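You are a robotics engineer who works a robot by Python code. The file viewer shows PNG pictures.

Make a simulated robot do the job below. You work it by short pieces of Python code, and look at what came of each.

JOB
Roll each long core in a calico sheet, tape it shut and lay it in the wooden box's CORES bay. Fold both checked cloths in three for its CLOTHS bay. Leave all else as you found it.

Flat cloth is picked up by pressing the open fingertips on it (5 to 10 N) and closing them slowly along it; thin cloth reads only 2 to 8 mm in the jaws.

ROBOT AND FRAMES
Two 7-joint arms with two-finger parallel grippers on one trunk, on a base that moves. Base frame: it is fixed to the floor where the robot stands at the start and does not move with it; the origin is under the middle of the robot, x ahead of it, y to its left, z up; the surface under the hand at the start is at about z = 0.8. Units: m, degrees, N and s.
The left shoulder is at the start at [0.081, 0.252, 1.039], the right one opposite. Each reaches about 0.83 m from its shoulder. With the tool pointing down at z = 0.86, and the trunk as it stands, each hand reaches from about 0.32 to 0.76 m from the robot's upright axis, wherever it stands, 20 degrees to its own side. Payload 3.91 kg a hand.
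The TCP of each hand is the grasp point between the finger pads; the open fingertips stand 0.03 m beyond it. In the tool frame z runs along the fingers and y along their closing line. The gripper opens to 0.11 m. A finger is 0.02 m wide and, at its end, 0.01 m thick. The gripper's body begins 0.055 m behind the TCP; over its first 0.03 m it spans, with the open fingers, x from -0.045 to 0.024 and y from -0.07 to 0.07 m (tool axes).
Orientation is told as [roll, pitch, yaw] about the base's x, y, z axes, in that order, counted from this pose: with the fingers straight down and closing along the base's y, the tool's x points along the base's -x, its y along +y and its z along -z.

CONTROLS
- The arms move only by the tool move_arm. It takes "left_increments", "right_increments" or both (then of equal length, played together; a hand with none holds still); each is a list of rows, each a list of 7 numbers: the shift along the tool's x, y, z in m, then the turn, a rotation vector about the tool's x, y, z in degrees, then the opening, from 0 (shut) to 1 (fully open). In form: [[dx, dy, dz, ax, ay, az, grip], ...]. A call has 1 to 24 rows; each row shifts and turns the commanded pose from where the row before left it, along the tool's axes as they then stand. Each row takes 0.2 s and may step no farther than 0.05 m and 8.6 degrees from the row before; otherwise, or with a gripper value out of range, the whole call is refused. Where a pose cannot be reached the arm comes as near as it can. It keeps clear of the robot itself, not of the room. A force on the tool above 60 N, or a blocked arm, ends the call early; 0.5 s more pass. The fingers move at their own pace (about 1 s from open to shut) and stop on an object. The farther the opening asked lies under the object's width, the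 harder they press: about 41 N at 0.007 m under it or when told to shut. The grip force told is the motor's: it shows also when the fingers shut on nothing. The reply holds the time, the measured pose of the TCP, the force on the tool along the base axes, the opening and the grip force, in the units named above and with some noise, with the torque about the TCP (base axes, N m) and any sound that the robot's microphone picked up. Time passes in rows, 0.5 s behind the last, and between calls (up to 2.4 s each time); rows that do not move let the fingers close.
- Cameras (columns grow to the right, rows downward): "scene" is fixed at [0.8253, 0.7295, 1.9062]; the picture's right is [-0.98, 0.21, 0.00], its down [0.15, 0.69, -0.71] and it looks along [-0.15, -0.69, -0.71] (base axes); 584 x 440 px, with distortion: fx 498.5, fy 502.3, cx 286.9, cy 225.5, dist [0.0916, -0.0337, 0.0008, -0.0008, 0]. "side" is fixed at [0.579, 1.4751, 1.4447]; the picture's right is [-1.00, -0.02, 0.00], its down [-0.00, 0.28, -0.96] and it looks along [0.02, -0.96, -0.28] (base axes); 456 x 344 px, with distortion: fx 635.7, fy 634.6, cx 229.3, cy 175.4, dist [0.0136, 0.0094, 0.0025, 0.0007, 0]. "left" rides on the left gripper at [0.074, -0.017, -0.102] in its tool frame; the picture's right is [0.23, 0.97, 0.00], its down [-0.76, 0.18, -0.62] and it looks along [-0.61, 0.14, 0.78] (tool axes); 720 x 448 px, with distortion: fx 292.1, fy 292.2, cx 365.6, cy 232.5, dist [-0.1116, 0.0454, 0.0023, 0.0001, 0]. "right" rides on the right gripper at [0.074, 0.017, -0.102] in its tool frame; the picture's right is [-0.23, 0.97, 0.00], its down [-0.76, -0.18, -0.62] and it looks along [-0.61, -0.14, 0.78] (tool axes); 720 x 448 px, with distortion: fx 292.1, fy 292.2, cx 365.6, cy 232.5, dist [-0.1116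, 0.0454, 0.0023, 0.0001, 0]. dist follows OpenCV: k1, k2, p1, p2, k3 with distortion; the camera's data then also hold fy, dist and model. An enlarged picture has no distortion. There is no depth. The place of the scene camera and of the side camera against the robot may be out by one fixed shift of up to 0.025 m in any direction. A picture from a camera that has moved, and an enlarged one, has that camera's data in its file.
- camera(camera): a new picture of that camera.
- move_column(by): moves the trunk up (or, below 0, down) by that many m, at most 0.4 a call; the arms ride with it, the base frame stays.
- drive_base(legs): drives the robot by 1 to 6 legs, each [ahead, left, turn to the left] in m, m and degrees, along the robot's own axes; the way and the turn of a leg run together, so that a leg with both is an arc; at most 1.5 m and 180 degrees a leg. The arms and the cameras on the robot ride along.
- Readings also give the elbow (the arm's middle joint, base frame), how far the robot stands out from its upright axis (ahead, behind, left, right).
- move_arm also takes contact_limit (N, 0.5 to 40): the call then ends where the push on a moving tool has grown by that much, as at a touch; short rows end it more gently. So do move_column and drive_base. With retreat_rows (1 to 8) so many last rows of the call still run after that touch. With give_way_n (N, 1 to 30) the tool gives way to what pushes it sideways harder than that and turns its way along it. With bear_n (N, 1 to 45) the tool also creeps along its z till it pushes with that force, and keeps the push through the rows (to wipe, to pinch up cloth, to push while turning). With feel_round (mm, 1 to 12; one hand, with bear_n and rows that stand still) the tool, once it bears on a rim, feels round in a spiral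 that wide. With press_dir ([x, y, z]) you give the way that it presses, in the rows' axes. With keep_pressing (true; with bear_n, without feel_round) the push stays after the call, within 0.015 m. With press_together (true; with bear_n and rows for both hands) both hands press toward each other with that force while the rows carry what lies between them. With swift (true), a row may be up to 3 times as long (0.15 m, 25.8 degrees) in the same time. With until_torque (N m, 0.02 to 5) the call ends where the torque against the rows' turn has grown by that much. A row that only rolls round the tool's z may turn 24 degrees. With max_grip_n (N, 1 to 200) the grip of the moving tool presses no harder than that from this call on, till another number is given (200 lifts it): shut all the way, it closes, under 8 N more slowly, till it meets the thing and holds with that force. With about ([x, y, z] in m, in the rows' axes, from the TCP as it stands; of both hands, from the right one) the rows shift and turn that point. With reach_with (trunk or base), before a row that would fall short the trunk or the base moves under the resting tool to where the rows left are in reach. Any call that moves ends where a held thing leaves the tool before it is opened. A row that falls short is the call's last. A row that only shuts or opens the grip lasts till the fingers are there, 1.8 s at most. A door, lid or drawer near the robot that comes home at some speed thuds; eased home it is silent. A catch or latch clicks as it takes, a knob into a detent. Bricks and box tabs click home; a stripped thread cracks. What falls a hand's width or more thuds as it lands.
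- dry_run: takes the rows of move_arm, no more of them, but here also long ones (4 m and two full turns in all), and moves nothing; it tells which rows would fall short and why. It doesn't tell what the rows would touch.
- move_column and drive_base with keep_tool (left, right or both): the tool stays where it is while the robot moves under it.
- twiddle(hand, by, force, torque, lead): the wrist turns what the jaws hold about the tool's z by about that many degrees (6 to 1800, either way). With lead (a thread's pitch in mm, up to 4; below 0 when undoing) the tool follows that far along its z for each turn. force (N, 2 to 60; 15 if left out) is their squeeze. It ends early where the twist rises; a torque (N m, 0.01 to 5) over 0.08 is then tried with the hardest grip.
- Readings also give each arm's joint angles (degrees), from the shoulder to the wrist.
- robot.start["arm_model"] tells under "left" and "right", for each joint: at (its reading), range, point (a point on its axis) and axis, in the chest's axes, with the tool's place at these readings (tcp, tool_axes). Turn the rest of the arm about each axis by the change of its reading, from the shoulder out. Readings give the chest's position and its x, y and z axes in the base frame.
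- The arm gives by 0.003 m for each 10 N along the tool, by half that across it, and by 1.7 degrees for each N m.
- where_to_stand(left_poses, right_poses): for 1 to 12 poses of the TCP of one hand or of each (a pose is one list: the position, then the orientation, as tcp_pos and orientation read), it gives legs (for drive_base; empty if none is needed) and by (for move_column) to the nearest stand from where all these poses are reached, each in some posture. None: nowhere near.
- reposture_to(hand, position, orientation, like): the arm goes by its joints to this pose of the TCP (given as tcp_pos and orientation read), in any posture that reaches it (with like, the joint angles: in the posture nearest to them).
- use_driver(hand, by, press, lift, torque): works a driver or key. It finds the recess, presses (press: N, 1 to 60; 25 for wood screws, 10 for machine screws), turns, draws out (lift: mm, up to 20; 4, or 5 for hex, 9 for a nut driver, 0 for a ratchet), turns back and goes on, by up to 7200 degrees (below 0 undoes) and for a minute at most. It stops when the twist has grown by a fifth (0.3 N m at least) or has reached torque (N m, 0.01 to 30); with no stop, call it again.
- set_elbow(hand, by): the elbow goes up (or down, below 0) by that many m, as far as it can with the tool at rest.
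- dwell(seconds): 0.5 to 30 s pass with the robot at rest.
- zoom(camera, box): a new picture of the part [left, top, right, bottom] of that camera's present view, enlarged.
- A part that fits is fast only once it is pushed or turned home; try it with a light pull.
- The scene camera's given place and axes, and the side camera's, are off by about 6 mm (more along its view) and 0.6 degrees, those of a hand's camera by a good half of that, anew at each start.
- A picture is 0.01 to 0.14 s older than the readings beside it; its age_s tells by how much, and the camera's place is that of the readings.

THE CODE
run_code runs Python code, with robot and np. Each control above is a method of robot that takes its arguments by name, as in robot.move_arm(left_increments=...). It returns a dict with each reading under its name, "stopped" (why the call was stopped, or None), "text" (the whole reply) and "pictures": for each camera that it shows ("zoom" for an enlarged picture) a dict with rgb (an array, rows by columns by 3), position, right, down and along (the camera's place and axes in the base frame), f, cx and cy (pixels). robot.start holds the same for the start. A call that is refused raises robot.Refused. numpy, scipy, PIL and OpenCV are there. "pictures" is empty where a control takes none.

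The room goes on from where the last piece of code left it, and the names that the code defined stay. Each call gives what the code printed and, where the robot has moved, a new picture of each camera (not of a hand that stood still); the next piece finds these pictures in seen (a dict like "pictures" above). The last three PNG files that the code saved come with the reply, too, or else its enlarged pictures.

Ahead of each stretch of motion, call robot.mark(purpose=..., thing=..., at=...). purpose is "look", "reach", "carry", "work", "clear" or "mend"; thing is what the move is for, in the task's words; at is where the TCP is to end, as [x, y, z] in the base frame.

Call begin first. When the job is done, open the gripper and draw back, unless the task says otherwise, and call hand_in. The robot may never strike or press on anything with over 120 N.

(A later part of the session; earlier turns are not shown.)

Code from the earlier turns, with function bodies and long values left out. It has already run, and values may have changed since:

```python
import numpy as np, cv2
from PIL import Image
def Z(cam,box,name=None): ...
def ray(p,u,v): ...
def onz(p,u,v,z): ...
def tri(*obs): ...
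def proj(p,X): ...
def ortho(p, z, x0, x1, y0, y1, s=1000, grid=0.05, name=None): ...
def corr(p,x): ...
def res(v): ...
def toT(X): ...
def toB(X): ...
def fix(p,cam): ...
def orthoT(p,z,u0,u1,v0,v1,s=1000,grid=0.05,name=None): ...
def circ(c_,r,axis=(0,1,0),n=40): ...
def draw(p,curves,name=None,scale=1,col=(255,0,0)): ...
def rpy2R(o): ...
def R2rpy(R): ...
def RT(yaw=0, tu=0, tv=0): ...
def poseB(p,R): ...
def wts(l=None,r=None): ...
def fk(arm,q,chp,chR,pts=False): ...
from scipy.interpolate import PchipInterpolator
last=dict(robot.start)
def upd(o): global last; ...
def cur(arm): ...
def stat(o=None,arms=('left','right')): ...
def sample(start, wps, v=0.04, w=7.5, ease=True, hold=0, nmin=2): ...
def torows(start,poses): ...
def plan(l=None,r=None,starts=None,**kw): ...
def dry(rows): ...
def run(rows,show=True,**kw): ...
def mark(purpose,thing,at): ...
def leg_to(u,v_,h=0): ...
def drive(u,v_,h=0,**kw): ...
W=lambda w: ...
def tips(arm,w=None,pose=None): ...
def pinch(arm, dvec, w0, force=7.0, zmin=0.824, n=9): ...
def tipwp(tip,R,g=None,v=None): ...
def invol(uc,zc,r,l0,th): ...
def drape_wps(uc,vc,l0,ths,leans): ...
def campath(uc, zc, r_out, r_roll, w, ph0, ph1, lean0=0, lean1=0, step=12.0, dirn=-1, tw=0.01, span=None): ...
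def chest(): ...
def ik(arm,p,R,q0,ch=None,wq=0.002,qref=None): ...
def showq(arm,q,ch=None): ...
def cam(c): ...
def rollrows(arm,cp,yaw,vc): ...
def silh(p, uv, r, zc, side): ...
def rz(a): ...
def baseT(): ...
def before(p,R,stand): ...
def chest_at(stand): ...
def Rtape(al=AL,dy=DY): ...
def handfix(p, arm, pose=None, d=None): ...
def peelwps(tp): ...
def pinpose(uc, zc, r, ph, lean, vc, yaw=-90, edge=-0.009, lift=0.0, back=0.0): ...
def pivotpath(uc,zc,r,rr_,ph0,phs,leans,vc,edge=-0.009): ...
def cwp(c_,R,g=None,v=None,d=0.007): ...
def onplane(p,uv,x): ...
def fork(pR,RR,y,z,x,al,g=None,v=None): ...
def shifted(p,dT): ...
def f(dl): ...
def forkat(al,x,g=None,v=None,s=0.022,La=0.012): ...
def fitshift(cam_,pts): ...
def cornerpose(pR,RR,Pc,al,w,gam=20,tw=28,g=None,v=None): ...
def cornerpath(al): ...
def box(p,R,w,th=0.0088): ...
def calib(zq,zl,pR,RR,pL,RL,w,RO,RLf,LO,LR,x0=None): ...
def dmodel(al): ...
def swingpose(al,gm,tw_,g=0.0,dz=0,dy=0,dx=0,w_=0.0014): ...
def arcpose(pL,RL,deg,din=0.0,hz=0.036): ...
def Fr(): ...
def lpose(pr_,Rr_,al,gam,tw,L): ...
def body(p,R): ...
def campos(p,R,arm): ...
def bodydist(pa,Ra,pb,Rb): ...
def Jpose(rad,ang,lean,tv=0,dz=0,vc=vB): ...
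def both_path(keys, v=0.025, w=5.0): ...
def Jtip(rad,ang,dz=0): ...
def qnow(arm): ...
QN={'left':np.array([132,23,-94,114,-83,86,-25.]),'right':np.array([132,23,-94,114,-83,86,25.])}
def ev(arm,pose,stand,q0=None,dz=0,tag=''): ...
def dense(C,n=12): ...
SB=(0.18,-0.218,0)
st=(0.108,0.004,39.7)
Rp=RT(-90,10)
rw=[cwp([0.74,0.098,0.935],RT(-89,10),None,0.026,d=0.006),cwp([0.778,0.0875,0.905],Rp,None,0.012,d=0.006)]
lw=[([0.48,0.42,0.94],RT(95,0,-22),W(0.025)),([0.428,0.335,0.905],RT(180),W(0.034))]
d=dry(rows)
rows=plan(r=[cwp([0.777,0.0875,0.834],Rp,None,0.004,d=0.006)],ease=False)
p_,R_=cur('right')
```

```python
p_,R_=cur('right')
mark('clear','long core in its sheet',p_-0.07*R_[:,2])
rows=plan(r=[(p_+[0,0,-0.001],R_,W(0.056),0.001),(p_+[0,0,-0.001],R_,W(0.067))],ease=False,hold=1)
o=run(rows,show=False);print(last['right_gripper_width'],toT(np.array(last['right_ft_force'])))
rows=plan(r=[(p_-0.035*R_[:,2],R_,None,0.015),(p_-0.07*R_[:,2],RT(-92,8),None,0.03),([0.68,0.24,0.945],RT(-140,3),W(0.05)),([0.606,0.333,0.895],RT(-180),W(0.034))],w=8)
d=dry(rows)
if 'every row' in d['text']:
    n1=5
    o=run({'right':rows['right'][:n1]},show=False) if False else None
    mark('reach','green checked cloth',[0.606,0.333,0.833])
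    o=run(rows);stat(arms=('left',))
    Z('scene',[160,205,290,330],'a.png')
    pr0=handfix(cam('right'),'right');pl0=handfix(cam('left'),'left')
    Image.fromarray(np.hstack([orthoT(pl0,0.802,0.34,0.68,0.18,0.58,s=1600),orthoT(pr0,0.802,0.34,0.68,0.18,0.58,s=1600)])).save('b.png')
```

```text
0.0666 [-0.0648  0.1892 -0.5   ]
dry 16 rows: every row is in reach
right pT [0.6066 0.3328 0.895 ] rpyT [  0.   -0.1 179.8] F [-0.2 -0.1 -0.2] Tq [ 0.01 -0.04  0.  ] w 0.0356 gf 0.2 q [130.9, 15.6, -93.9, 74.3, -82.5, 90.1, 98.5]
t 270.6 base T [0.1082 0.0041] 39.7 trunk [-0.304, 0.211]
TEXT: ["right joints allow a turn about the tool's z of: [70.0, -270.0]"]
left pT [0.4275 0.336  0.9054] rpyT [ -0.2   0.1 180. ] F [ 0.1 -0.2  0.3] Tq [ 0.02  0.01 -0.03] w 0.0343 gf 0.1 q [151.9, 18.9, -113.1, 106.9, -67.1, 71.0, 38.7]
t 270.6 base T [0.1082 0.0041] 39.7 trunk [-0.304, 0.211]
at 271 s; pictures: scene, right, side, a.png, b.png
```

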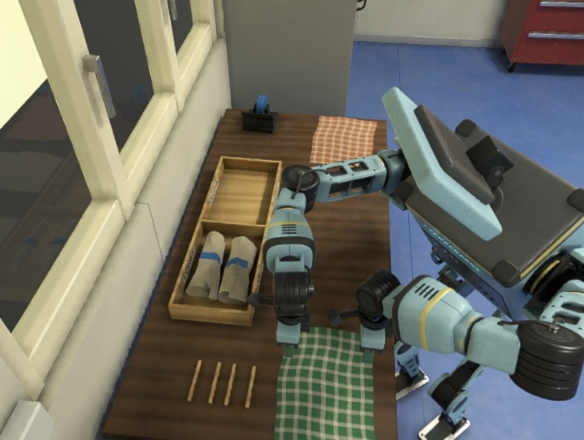

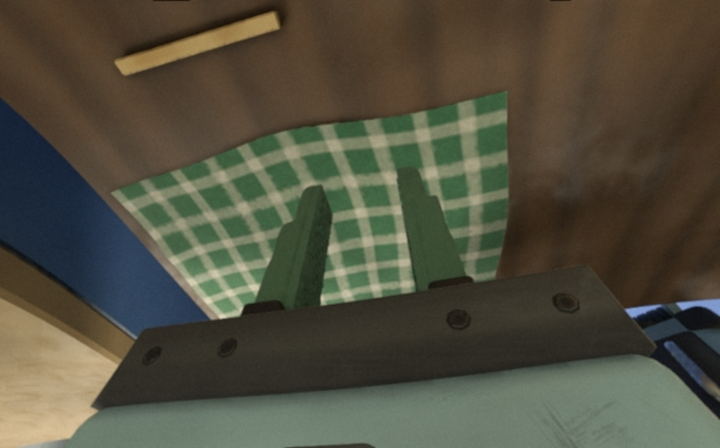

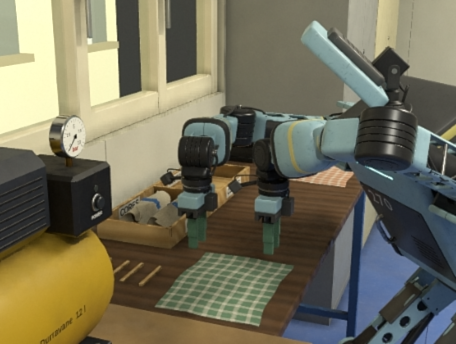

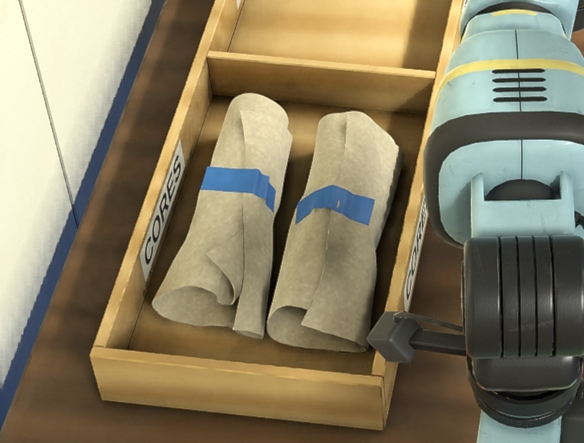

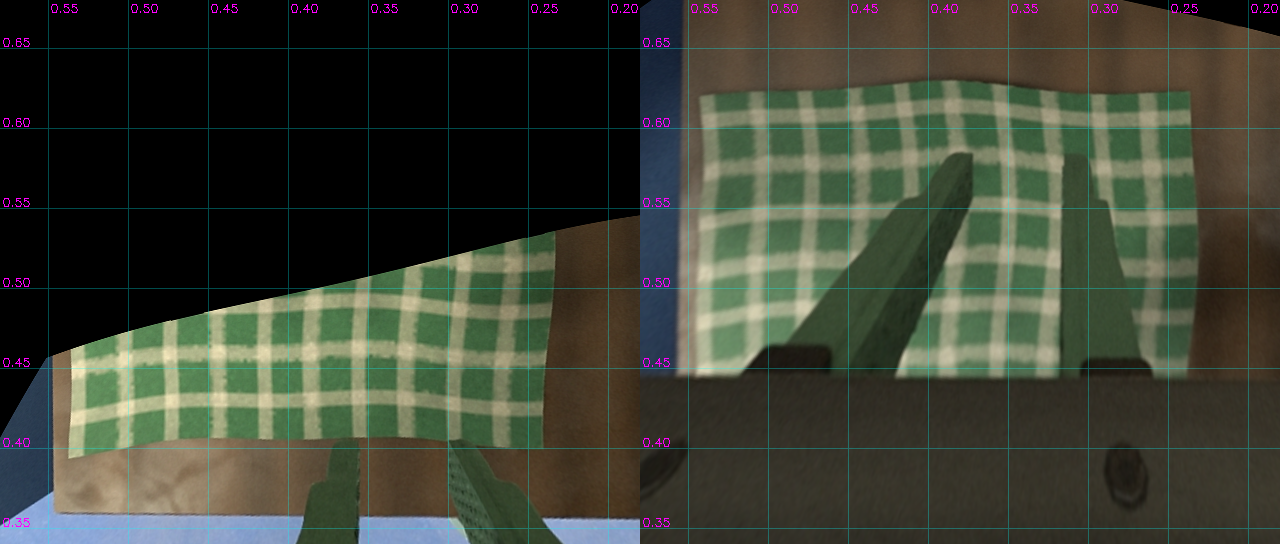

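```python
def pinch2(w0,force=7.0,n=9,zmin=0.826):
    pL,RL=cur('left');pR_,RR_=cur('right')
    rows=plan(l=[([pL[0],pL[1],zmin],RL,None)],r=[([pR_[0],pR_[1],zmin],RR_,None)],v=0.003,ease=False)
    o=run(rows,contact_limit=4.0)
    rr=[[0,0,0,0,0,0,float(W(w0))]]*4+[[0,0,0,0,0,0,float(W(w0*(1-(i+1)/n)))] for i in range(n)]+[[0,0,0,0,0,0,0.0]]*2
    return run({'left':rr,'right':rr},bear_n=force,max_grip_n=200)
mark('reach','green checked cloth',[0.426,0.334,0.833])
rows=plan(l=[([0.426,0.334,0.843],RT(180),W(0.034))],r=[([0.606,0.331,0.843],RT(180),W(0.034))],v=0.016)
o=run(rows)
mark('work','green checked cloth',[0.426,0.334,0.833])
o=pinch2(0.034)
Z('side',[150,215,310,335],'a.png');Z('scene',[260,300,400,440],'b.png')
```

```text
left pT [0.4259 0.3341 0.8436] rpyT [ -0.2   0.  180. ] F [ 0.4 -0.2  0.4] Tq [ 0.02  0.05 -0.02] w 0.0343 gf 0.0 q [146.2, 17.4, -117.1, 108.1, -74.2, 65.5, 42.1]
right pT [0.6061 0.3306 0.8435] rpyT [  0.   -0.1 179.9] F [-0.2 -0.1 -0.2] Tq [ 0.01 -0.03  0.  ] w 0.0356 gf 0.2 q [126.4, 16.1, -95.9, 75.6, -85.9, 85.7, 99.2]
t 272.1 base T [0.1083 0.0041] 39.7 trunk [-0.304, 0.211]
TEXT: ["left joints allow a turn about the tool's z of: [210.0, -150.0]", "right joints allow a turn about the tool's z of: [70.0, -270.0]"]
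STOPPED: stopped in row 6 (left hand): the force on the tool changed by as much as was asked; the commanded pose now lies on the row's line, as far along as the tool got
left pT [0.4259 0.3343 0.8328] rpyT [  0.    0.2 180. ] F [ 0.6 -0.2  1.2] Tq [ 0.03  0.07 -0.02] w 0.0331 gf 0.1 q [145.4, 17.0, -118.4, 108.0, -75.0, 63.8, 42.4]
right pT [0.6053 0.3316 0.8342] rpyT [  0.   -0.1 180. ] F [0.2 0.2 0.8] Tq [-0.   -0.05 -0.01] w 0.0326 gf 0.1 q [125.4, 15.9, -96.4, 75.4, -86.6, 84.8, 99.1]
t 273.7 base T [0.1083 0.0041] 39.7 trunk [-0.304, 0.21]
TEXT: ["left joints allow a turn about the tool's z of: [210.0, -150.0]", "right joints allow a turn about the tool's z of: [70.0, -270.0]", "stopped in row 6 (left hand): the force on the tool changed by as much as was asked; the commanded pose now lies on the row's line, as far along as the tool got"]
left pT [0.4261 0.3333 0.8324] rpyT [   0.     0.5 -179.9] F [2.  0.7 6.8] Tq [ 0.09  0.03 -0.02] w 0.002 gf 41.1 q [145.2, 17.0, -118.3, 108.1, -75.5, 63.6, 42.8]
right pT [0.6054 0.3316 0.8339] rpyT [  -0.4   -0.1 -179.8] F [-2.1 -1.3  7.3] Tq [-0.02 -0.01  0.  ] w 0.0018 gf 40.2 q [125.3, 16.0, -96.2, 75.5, -86.8, 84.5, 98.9]
t 278.7 base T [0.1083 0.0041] 39.7 trunk [-0.304, 0.21]
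TEXT: ["left joints allow a turn about the tool's z of: [210.0, -150.0]", "right joints allow a turn about the tool's z of: [70.0, -270.0]"]
at 279 s; pictures: scene, right, left, side, a.png, b.png
```

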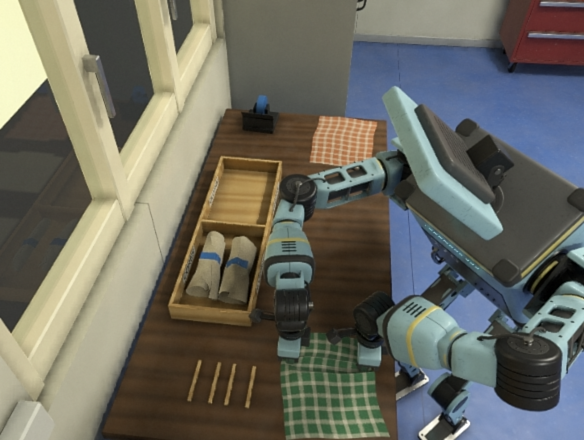

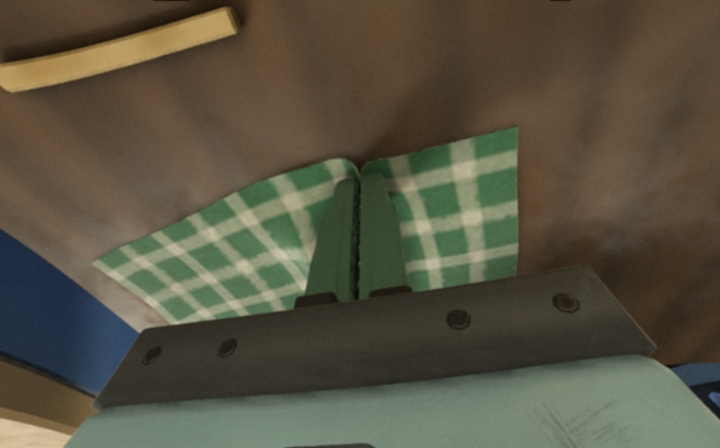

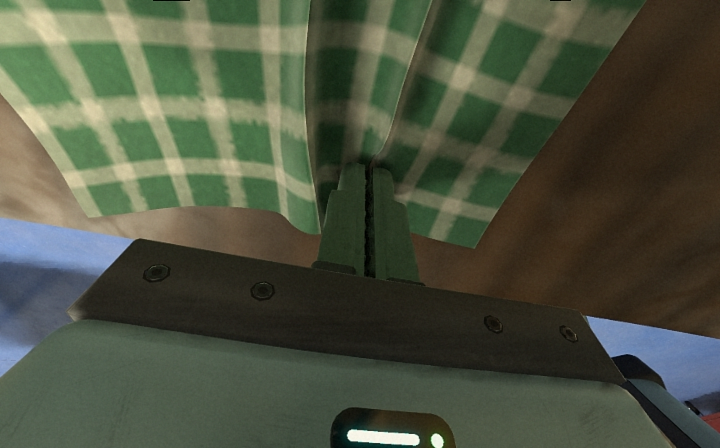

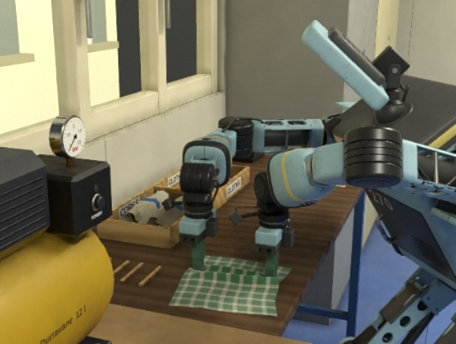

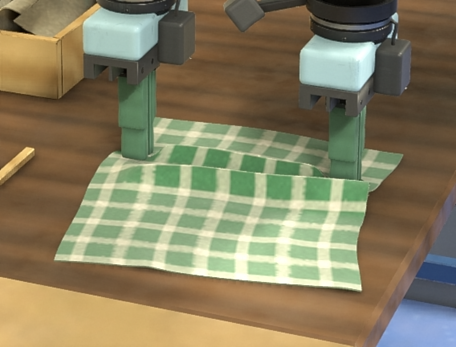

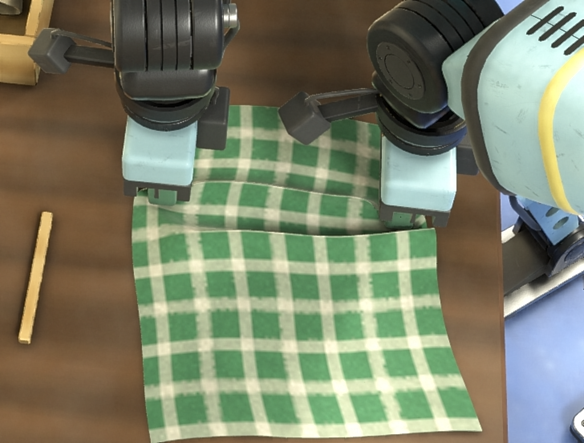

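```python
pr0=handfix(cam('right'),'right');pl0=handfix(cam('left'),'left')
Image.fromarray(np.hstack([orthoT(pl0,0.802,0.34,0.68,0.18,0.58,s=1600),orthoT(pr0,0.802,0.34,0.68,0.18,0.58,s=1600)])).save('b.png')
Z('left',[250,60,490,260],'a.png');Z('side',[175,245,300,300],'c.png')
```

```text
at 279 s; pictures: b.png, a.png, c.png
```

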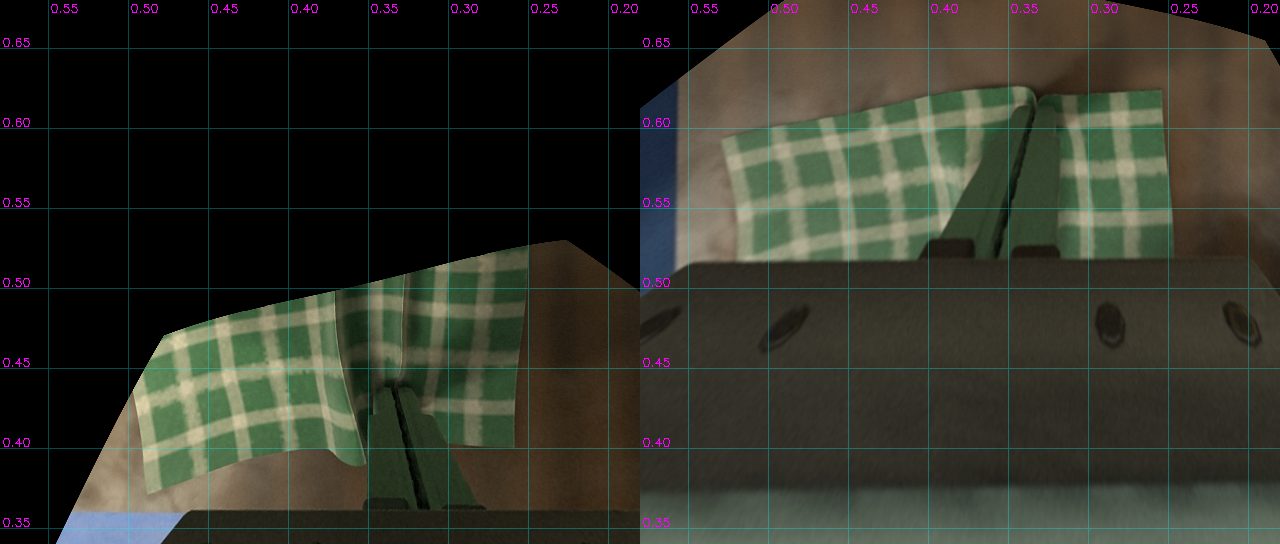

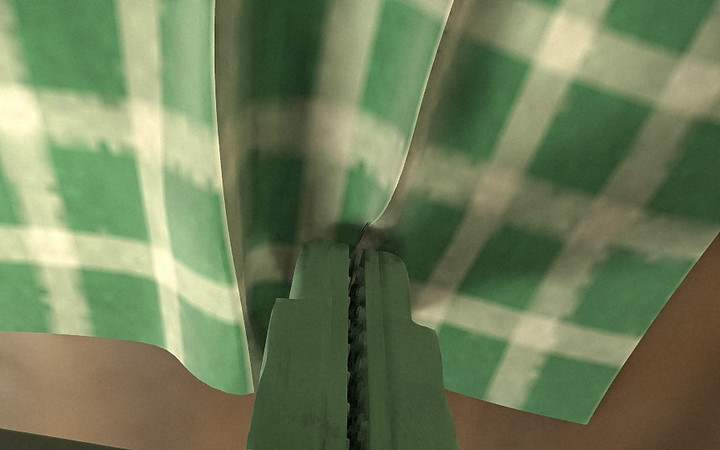

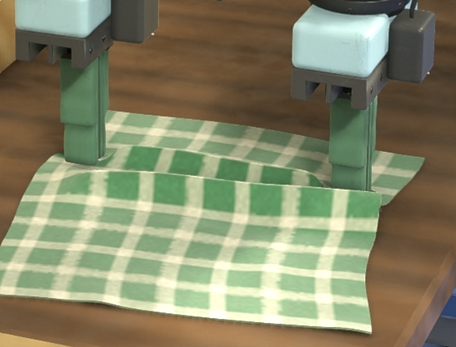

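```python
mark('work','green checked cloth',[0.426,0.334,1.10])
rows=plan(l=[([0.4255,0.334,0.845],RT(180),None,0.008),([0.4245,0.345,0.905],RT(180),None,0.018)],r=[([0.606,0.3315,0.846],RT(180),None,0.008),([0.607,0.343,0.906],RT(180),None,0.018)])
o=run(rows)
Z('side',[150,200,310,330],'a.png');Z('scene',[260,300,400,440],'b.png');Z('right',[200,80,520,300],'c.png')
```

```text
left pT [0.4255 0.3453 0.9022] rpyT [  0.2  -0.1 179.7] F [ 2.4 -0.2  0.2] Tq [ 0.04 -0.04 -0.02] w 0.002 gf 40.7 q [150.6, 20.5, -112.8, 106.8, -68.1, 71.7, 37.4]
right pT [0.6068 0.3422 0.9023] rpyT [  0.1  -0.2 179.8] F [-2.3 -0.1 -0.1] Tq [0.03 0.06 0.01] w 0.0018 gf 41.0 q [130.7, 13.6, -92.9, 71.0, -82.8, 91.3, 97.4]
t 280.4 base T [0.1082 0.0041] 39.7 trunk [-0.304, 0.21]
TEXT: ["left joints allow a turn about the tool's z of: [210.0, -150.0]", "right joints allow a turn about the tool's z of: [70.0, -270.0]"]
at 281 s; pictures: scene, right, left, side, a.png, b.png, c.png
```

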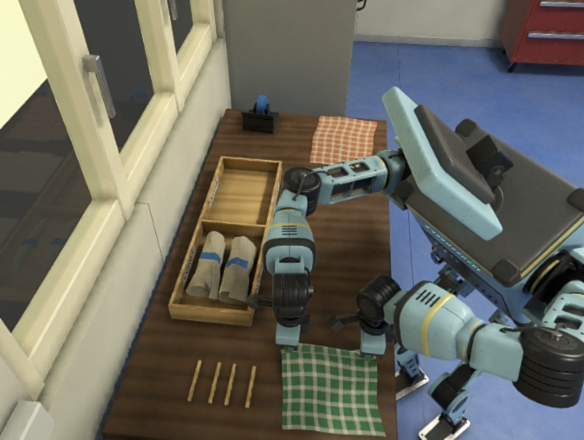

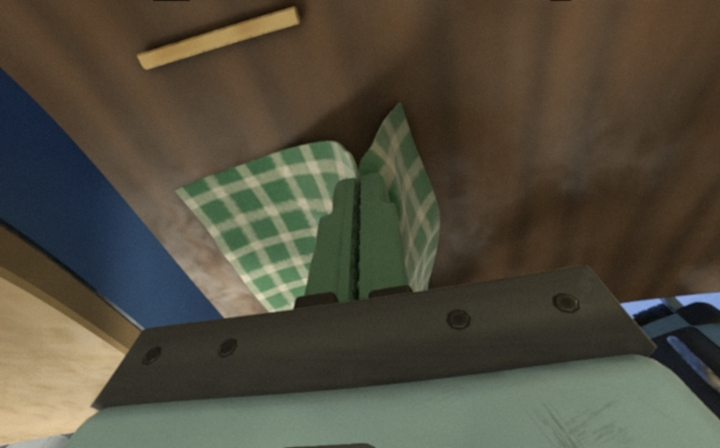

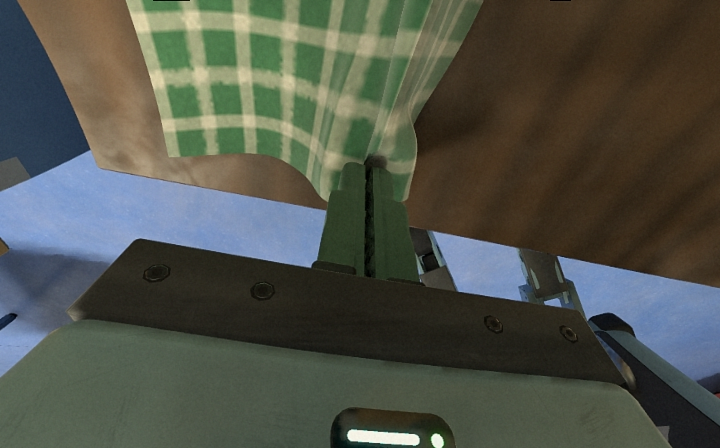

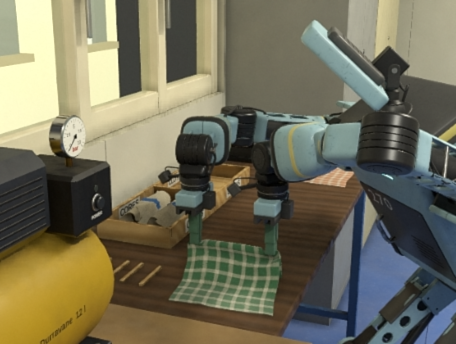

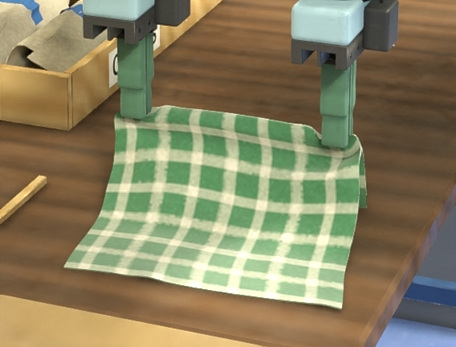

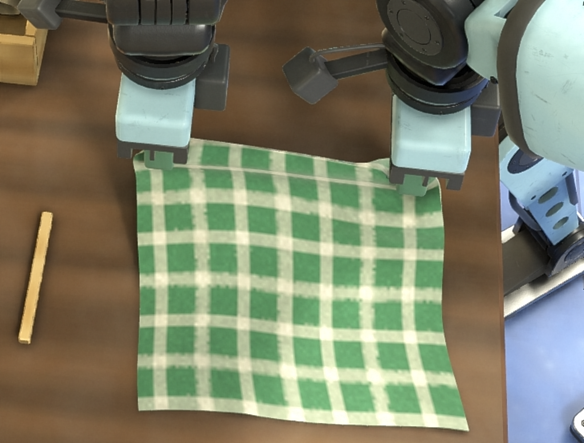

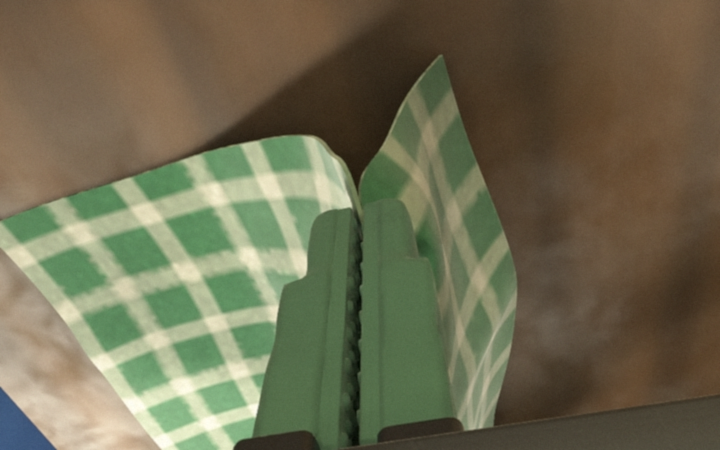

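```python
def pairpose(c_,psi,lean,s):
    R=rz(psi-90)@RT(90,lean);X=R[:,0];c_=np.array(c_,float)
    return (c_-s*X-0.03*R[:,2],R),(c_+s*X-0.03*R[:,2],R)
def pairnow(flip=False):
    (pl_,Rl),(pr_,Rr)=cur('left'),cur('right');a=pl_+0.03*Rl[:,2];b=pr_+0.03*Rr[:,2];d=b-a
    psi=np.degrees(np.arctan2(d[1],d[0]))%360
    psi=(psi+180)%360;psi=psi if psi<270 else psi-360
    zz=rz(90-psi)@Rl[:,2]
    return ((a+b)/2,psi,np.degrees(np.arctan2(zz[0],-zz[2])),np.linalg.norm(d)/2)
def pairpath(keys,v=0.03,w=6.0,ease=True,flip=False,g=0.0):
    K=np.array([np.r_[k[0],k[1:4]] for k in keys],float);T=[0]
    for i,(a_,b_) in enumerate(zip(K,K[1:])):
        vv=keys[i+1][4] if len(keys[i+1])>4 else v
        T.append(T[-1]+max(np.linalg.norm(b_[:3]-a_[:3])/vv,np.abs(b_[3:5]-a_[3:5]).max()/w,0.4))
    f=PchipInterpolator(T,K);n=max(2,int(np.ceil(T[-1]+(1 if ease else 0))));s=np.ones(n)
    if ease and n>=4: s[0]=0.55;s[-1]=0.45
    ts=np.cumsum(s)/s.sum()*T[-1];Ls,Rs=[],[]
    F=np.diag([-1.,-1,1]) if flip else np.eye(3)
    for t in np.r_[0,ts]:
        k=f(min(t,T[-1]));a,b=pairpose(k[:3],*k[3:6]);Ls.append((a[0],a[1]@F,g));Rs.append((b[0],b[1]@F,g))
    return {'left':torows(Ls[0],Ls[1:]),'right':torows(Rs[0],Rs[1:])},Ls,Rs
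k0=pairnow();print(k0)
k0=(k0[0],180.0,0.0,k0[3]);s0=k0[3]
keys=[k0,([0.516,0.362,0.97],180,3,s0-0.0015),([0.508,0.355,1.05],170,9,s0-0.002),([0.498,0.327,1.082],129.7,16,s0-0.002)]
rows,Ls,Rs=pairpath(keys,v=0.028,w=5.5)
d=dry(rows)
if 'every row' in d['text']:
    mark('carry','green checked cloth',[0.79,-0.128,1.10])
    o=run(rows);print(pairnow())
    Z('side',[130,110,350,290],'a.png');Z('scene',[250,240,430,400],'b.png')
```

```text
(array([0.516 , 0.3437, 0.8723]), np.float64(179.02227456273317), np.float64(-0.2011691265871228), np.float64(0.09063384166656017))
dry 15 rows: every row is in reach
left pT [0.4361 0.3915 1.11  ] rpyT [-15.6  -0.2 129.4] F [-0.1 -0.1  0.4] Tq [-0.03 -0.02  0.  ] w 0.0018 gf 41.3 q [158.2, 25.3, -90.6, 95.6, -71.9, 95.9, -19.4]
right pT [0.5486 0.2533 1.1115] rpyT [-15.9   0.1 129.7] F [ 0.3 -0.1 -0.2] Tq [0.03 0.03 0.04] w 0.0018 gf 40.7 q [155.5, 25.7, -86.5, 96.3, -74.3, 98.7, 162.4]
t 284.4 base T [0.1083 0.0041] 39.7 trunk [-0.304, 0.21]
TEXT: ["left joints allow a turn about the tool's z of: [150.0, -190.0]", "right joints allow a turn about the tool's z of: [10.0, -330.0]"]
(array([0.4986, 0.3276, 1.0819]), np.float64(129.20379639531063), np.float64(15.599368045843775), np.float64(0.08916764338564777))
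at 285 s; pictures: scene, right, left, side, a.png, b.png
```

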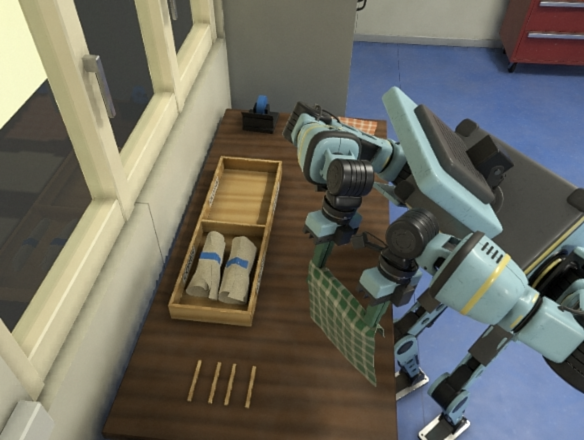

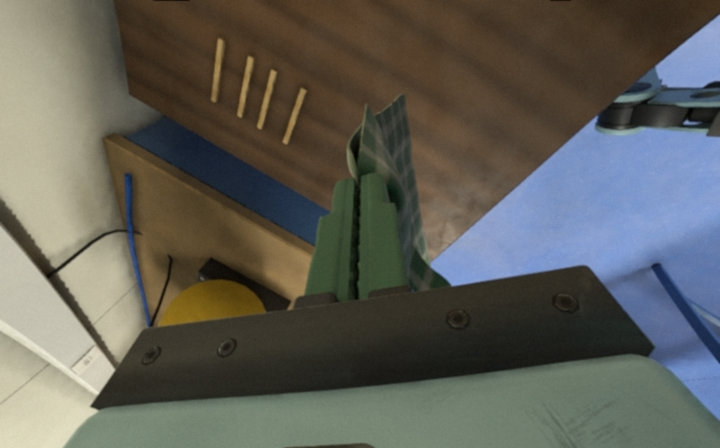

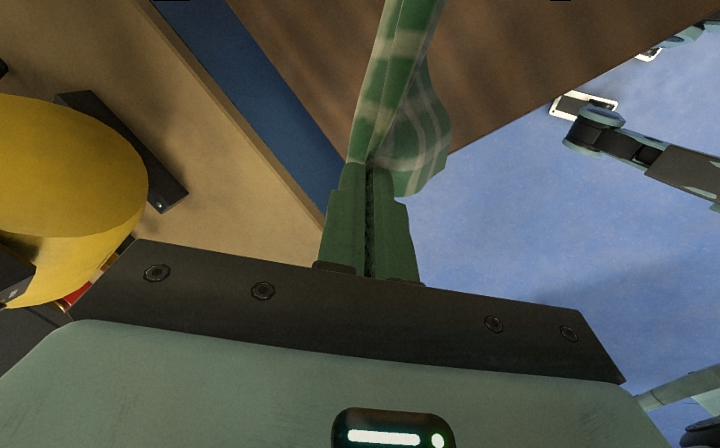

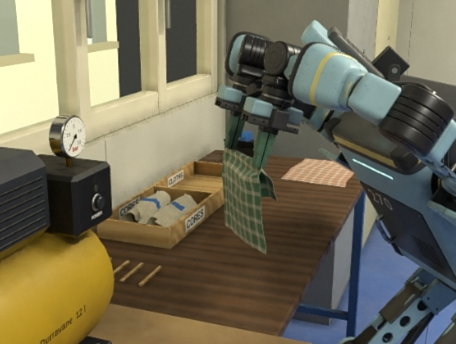

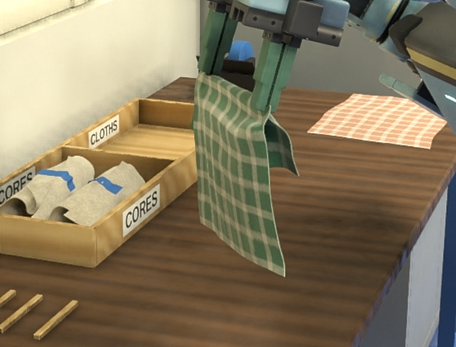

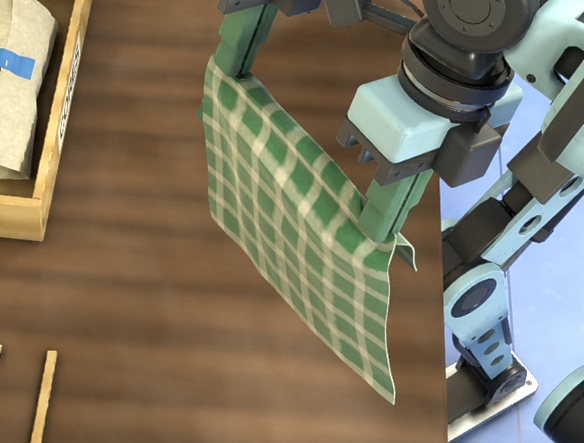

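```python
pa=fix(Z('side',[130,110,350,290]),'side');pb=fix(Z('scene',[250,240,430,400]),'scene')
c0,psi0,ln0,s_=pairnow();M=rz(90-psi0)
for nm,a_,b_ in(('C left',(285,276),(394,403)),('A left',(298,176),(416,269)),('C right',(200,221),(211,220)),('ridge left',(268,112),(397,234))):
    x,e=tri((pa,*a_),(pb,*b_));print(nm,toT(x).round(3),'rel',(M@(toT(x)-c0)).round(3),e)
Z('side',[215,140,295,215],'a.png');Z('right',[290,70,470,220],'b.png');Z('left',[300,60,500,230],'c.png')
```

```text
C left [0.409 0.429 0.911] rel [-0.006  0.135 -0.171] [0.0029, 0.0029]
A left [0.409 0.375 1.008] rel [-0.04   0.093 -0.074] [0.0014, 0.0014]
C right [0.562 0.271 0.895] rel [ 0.014 -0.084 -0.186] [0.0013, 0.0013]
ridge left [0.435 0.401 1.085] rel [-0.003  0.097  0.003] [0.0033, 0.0033]
at 285 s; pictures: a.png, b.png, c.png
```

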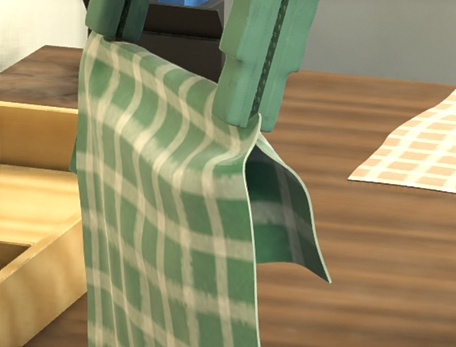

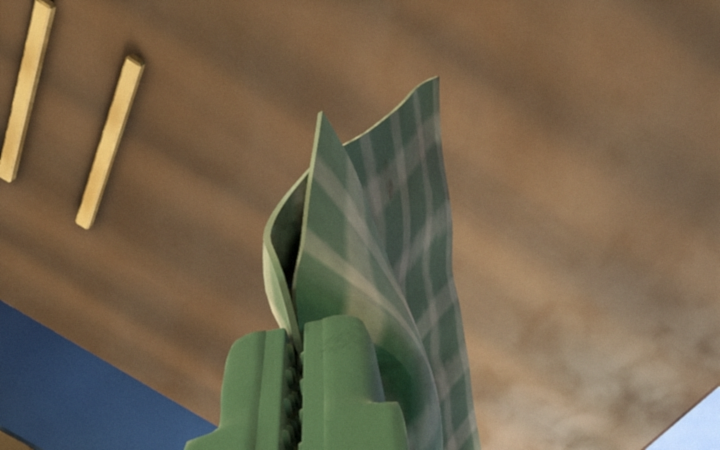

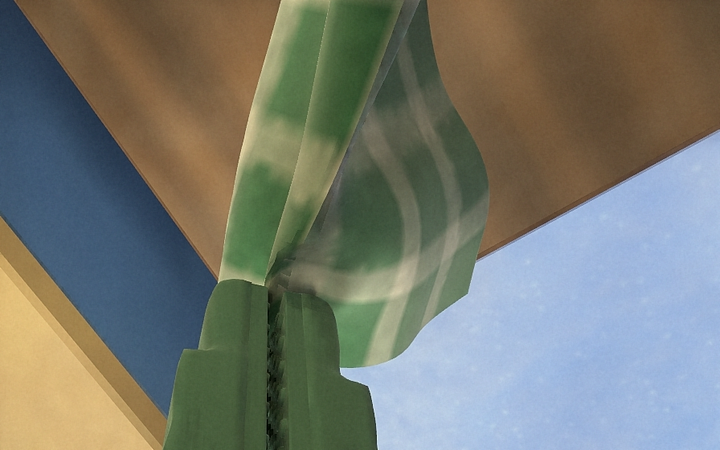

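```python
o=drive(0.18,-0.222,0)
print(pairnow())
Z('side',[130,90,350,270],'a.png');Z('scene',[190,110,370,270],'b.png')
pr0=handfix(cam('right'),'right');pl0=handfix(cam('left'),'left')
Image.fromarray(np.hstack([orthoT(pl0,0.856,0.64,0.98,-0.44,0.02,s=1400),orthoT(pr0,0.856,0.64,0.98,-0.44,0.02,s=1400)])).save('c.png')
```

```text
left pT [ 0.6804 -0.1274  1.1103] rpyT [-15.6  -0.2  89.8] F [ 0.3 -0.4  0.3] Tq [-0.03  0.04  0.01] w 0.0018 gf 40.7 q [158.2, 25.3, -90.6, 95.5, -71.9, 95.9, -19.5]
right pT [ 0.6786 -0.3056  1.1115] rpyT [-15.9   0.1  90.1] F [ 0.  -0.1 -0.3] Tq [ 0.05 -0.02  0.04] w 0.0018 gf 40.6 q [155.5, 25.6, -86.5, 96.2, -74.3, 98.7, 162.3]
t 288.3 base T [ 0.1796 -0.2133] 0.1 trunk [-0.303, 0.211]
(array([ 0.6876, -0.2164,  1.082 ]), np.float64(89.44641564620815), np.float64(15.598662832451305), np.float64(0.08916839555923216))
at 289 s; pictures: scene, right, left, side, a.png, b.png, c.png
```

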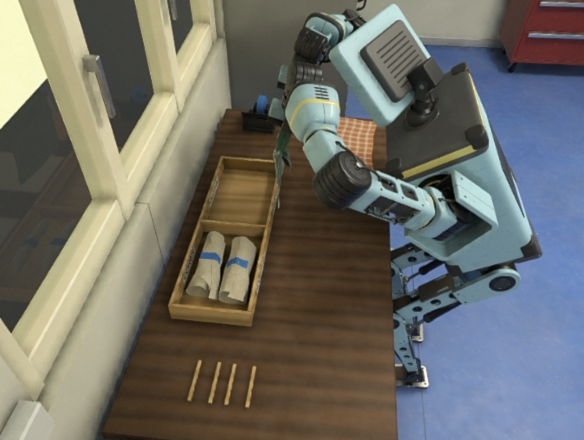

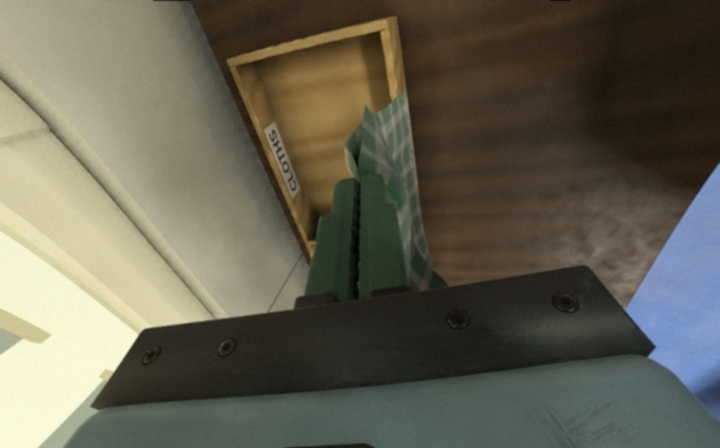

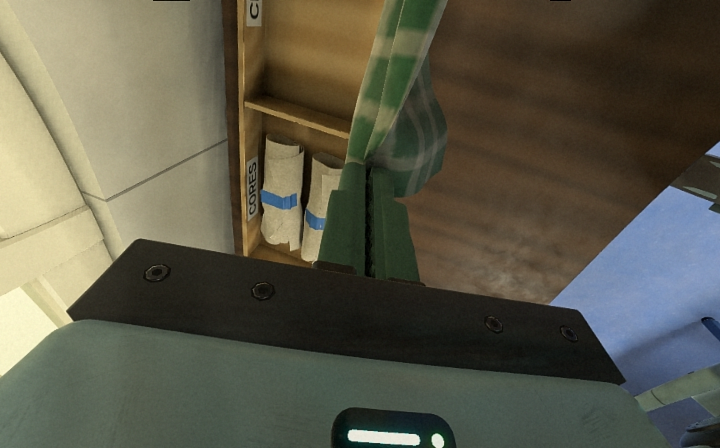

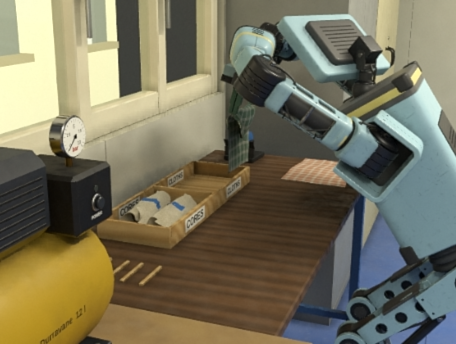

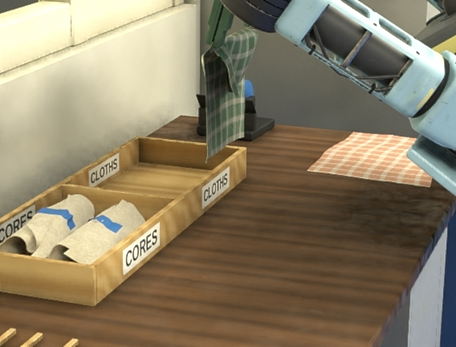

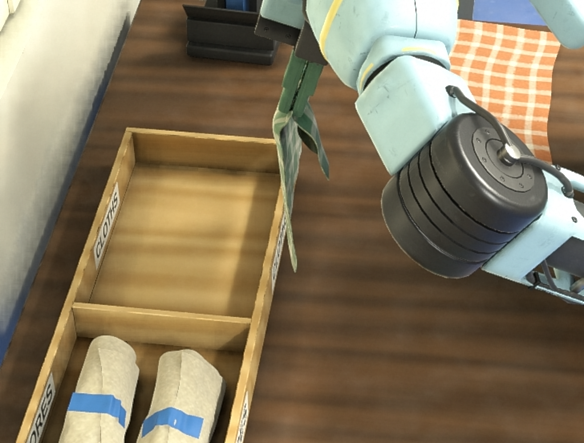

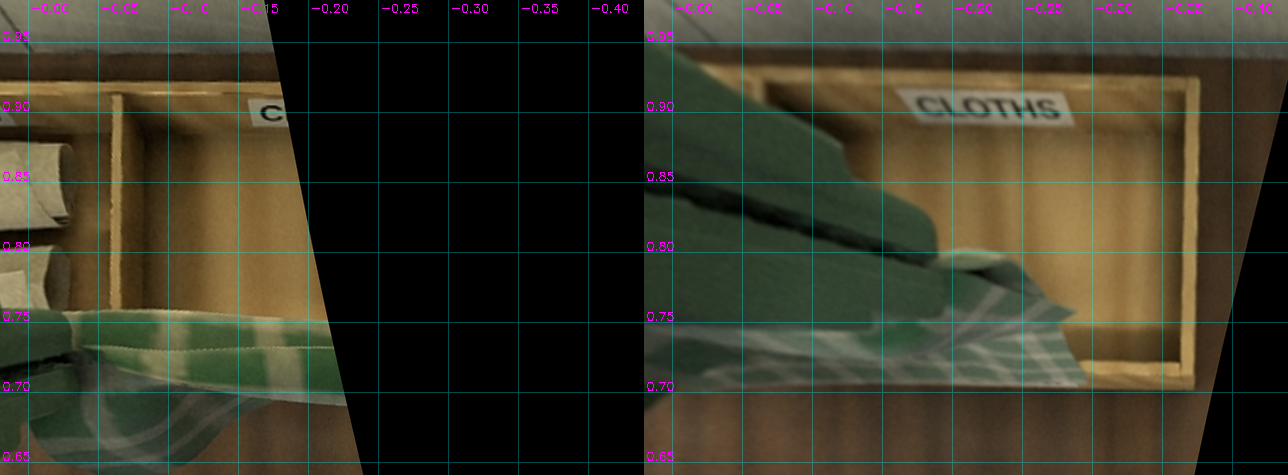

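```python
def drapepath(keys,yaw=90,v=0.018,w=5.0,ease=True,g=0.0):
    # key: (u,z of right tip, centre v, du_left, dz_left, lean, D[, speed])
    K=np.array([k[:7] for k in keys],float);T=[0]
    for i,(a_,b_) in enumerate(zip(K,K[1:])):
        vv=keys[i+1][7] if len(keys[i+1])>7 else v
        T.append(T[-1]+max(np.linalg.norm(b_[:3]-a_[:3])/vv,abs(b_[5]-a_[5])/w,0.4))
    f=PchipInterpolator(T,K);n=max(2,int(np.ceil(T[-1]+(1 if ease else 0))));s=np.ones(n)
    if ease and n>=4: s[0]=0.55;s[-1]=0.45
    ts=np.cumsum(s)/s.sum()*T[-1];Ls,Rs=[],[]
    for t in np.r_[0,ts]:
        u_,z_,vc,du,dz,ln,D=f(min(t,T[-1]));hv=np.sqrt(D*D-du*du-dz*dz)/2;R=RT(yaw,ln)
        Ls.append(tipwp([u_+du,vc+hv,z_+dz],R,g));Rs.append(tipwp([u_,vc-hv,z_],R,g))
    return {'left':torows(Ls[0],Ls[1:]),'right':torows(Rs[0],Rs[1:])},Ls,Rs
def keynow():
    (pl_,Rl),(pr_,Rr)=cur('left'),cur('right');a=pl_+0.03*Rl[:,2];b=pr_+0.03*Rr[:,2]
    return (b[0],b[2],(a[1]+b[1])/2,a[0]-b[0],a[2]-b[2],np.degrees(np.arctan2(Rr[0,2]+Rl[0,2],-Rr[2,2]-Rl[2,2])),np.linalg.norm(a-b))
k0=keynow();print(np.round(k0,4));vc=-0.222;D=0.179
keys=[k0,(0.748,1.072,vc,0.003,-0.007,13,D,0.025),(0.760,1.012,vc,0.004,-0.013,10,D,0.022),(0.790,0.992,vc,0.003,-0.013,8,D,0.012),(0.838,0.953,vc,0.0,-0.013,8,D,0.015),(0.893,0.908,vc,-0.003,-0.011,10,D,0.015)]
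rows,Ls,Rs=drapepath(keys)
d=dry(rows)
def look3():
    Z('side',[150,120,270,215],'a.png');Z('scene',[195,140,305,240],'b.png');Z('right',[200,30,540,290],'c.png')
if 'every row' in d['text']:
    mark('work','green checked cloth',Rs[-1][0])
    o=run(rows);print(np.round(keynow(),4));look3()
```

```text
[ 0.6868  1.0826 -0.2164  0.0017 -0.0012 15.7504  0.1783]
dry 19 rows: every row is in reach
left pT [ 0.885  -0.1329  0.9262] rpyT [-9.9 -0.1 89.7] F [ 0.2 -0.5  0.4] Tq [ 0.02 -0.    0.  ] w 0.0018 gf 41.1 q [133.7, 3.9, -99.5, 41.9, -82.7, 83.9, -52.9]
right pT [ 0.8886 -0.3109  0.9381] rpyT [-10.4   0.1  90.1] F [-0.   0.1 -0.2] Tq [-0.01 -0.03  0.03] w 0.0018 gf 40.6 q [133.3, 5.6, -95.2, 42.4, -86.6, 86.2, 126.8]
t 293.8 base T [ 0.1796 -0.2135] 0.1 trunk [-0.303, 0.211]
TEXT: ["left joints allow a turn about the tool's z of: [120.0, -220.0]", "right joints allow a turn about the tool's z of: [40.0, -290.0]"]
[ 0.894   0.9086 -0.2219 -0.0039 -0.0119 10.1503  0.1785]
at 294 s; pictures: scene, right, left, side, a.png, b.png, c.png
```

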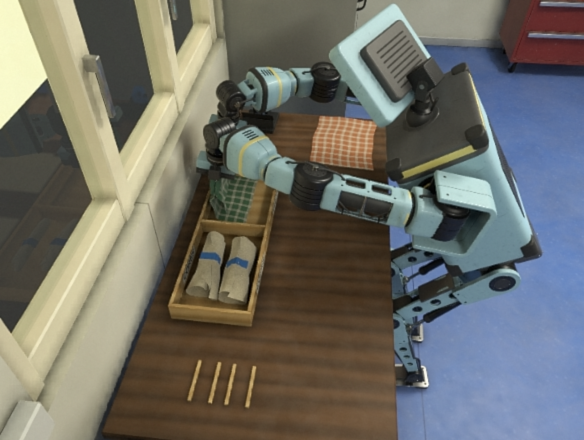

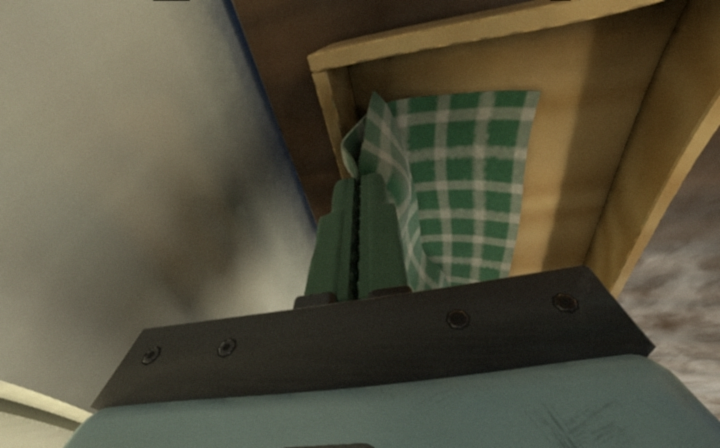

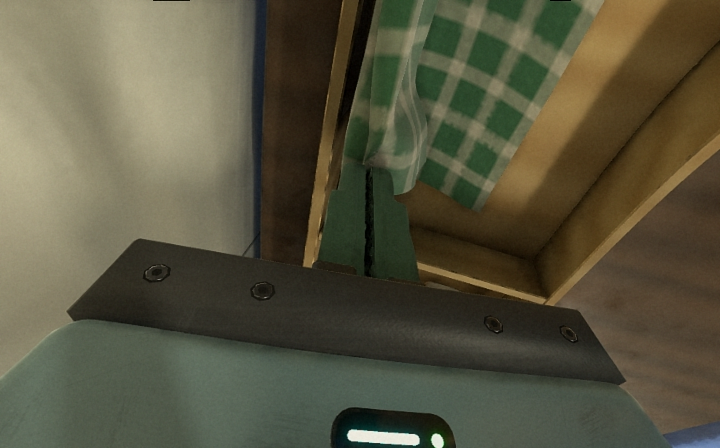

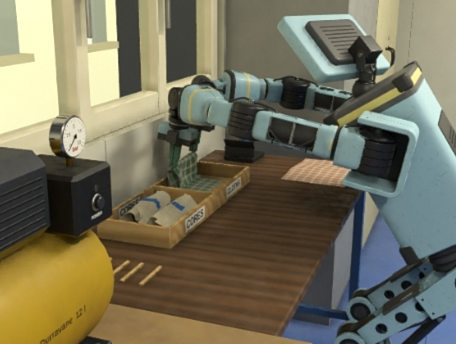

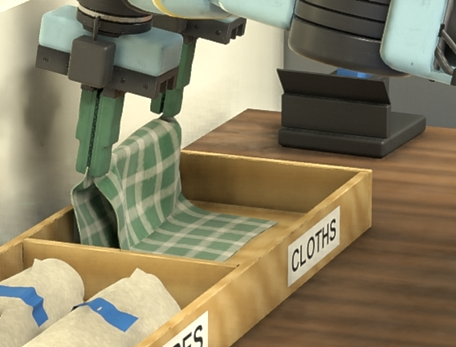

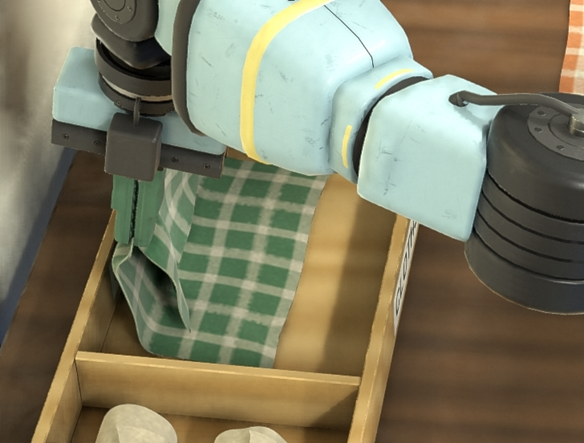

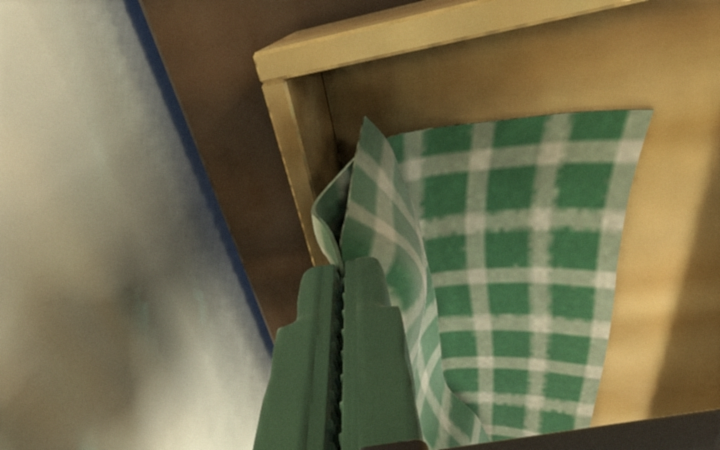

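```python
def ortho2(z,name,u0=0.70,u1=0.94,v0=-0.39,v1=-0.05,s=1900):
    pr0=handfix(cam('right'),'right');pl0=handfix(cam('left'),'left')
    Image.fromarray(np.hstack([orthoT(pl0,z,u0,u1,v0,v1,s=s),orthoT(pr0,z,u0,u1,v0,v1,s=s)])).save(name)
ortho2(0.815,'a.png')
pa=fix(Z('side',[150,120,270,215]),'side');pb=fix(Z('scene',[195,140,305,240]),'scene');pc=handfix(Z('right',[200,30,540,290]),'right');pl0=handfix(cam('left'),'left')
x,e=tri((pb,189,330),(pl0,405,193));print('A left corner',toT(x),e)
print('C left corner',toT(onz(pl0,477,211,0.815)),'C right',toT(onz(pc,653,109,0.815)))
orthoT(pb,0.815,0.70,0.94,-0.39,-0.05,s=1900,name='b.png')
Z('left',[310,60,520,240],'c.png')
```

```text
A left corner [ 0.8575 -0.108   0.8431] [0.0061, 0.0061]
C left corner [ 0.7992 -0.0947  0.815 ] C right [ 0.7853 -0.3206  0.815 ]
at 294 s; pictures: a.png, b.png, c.png
```

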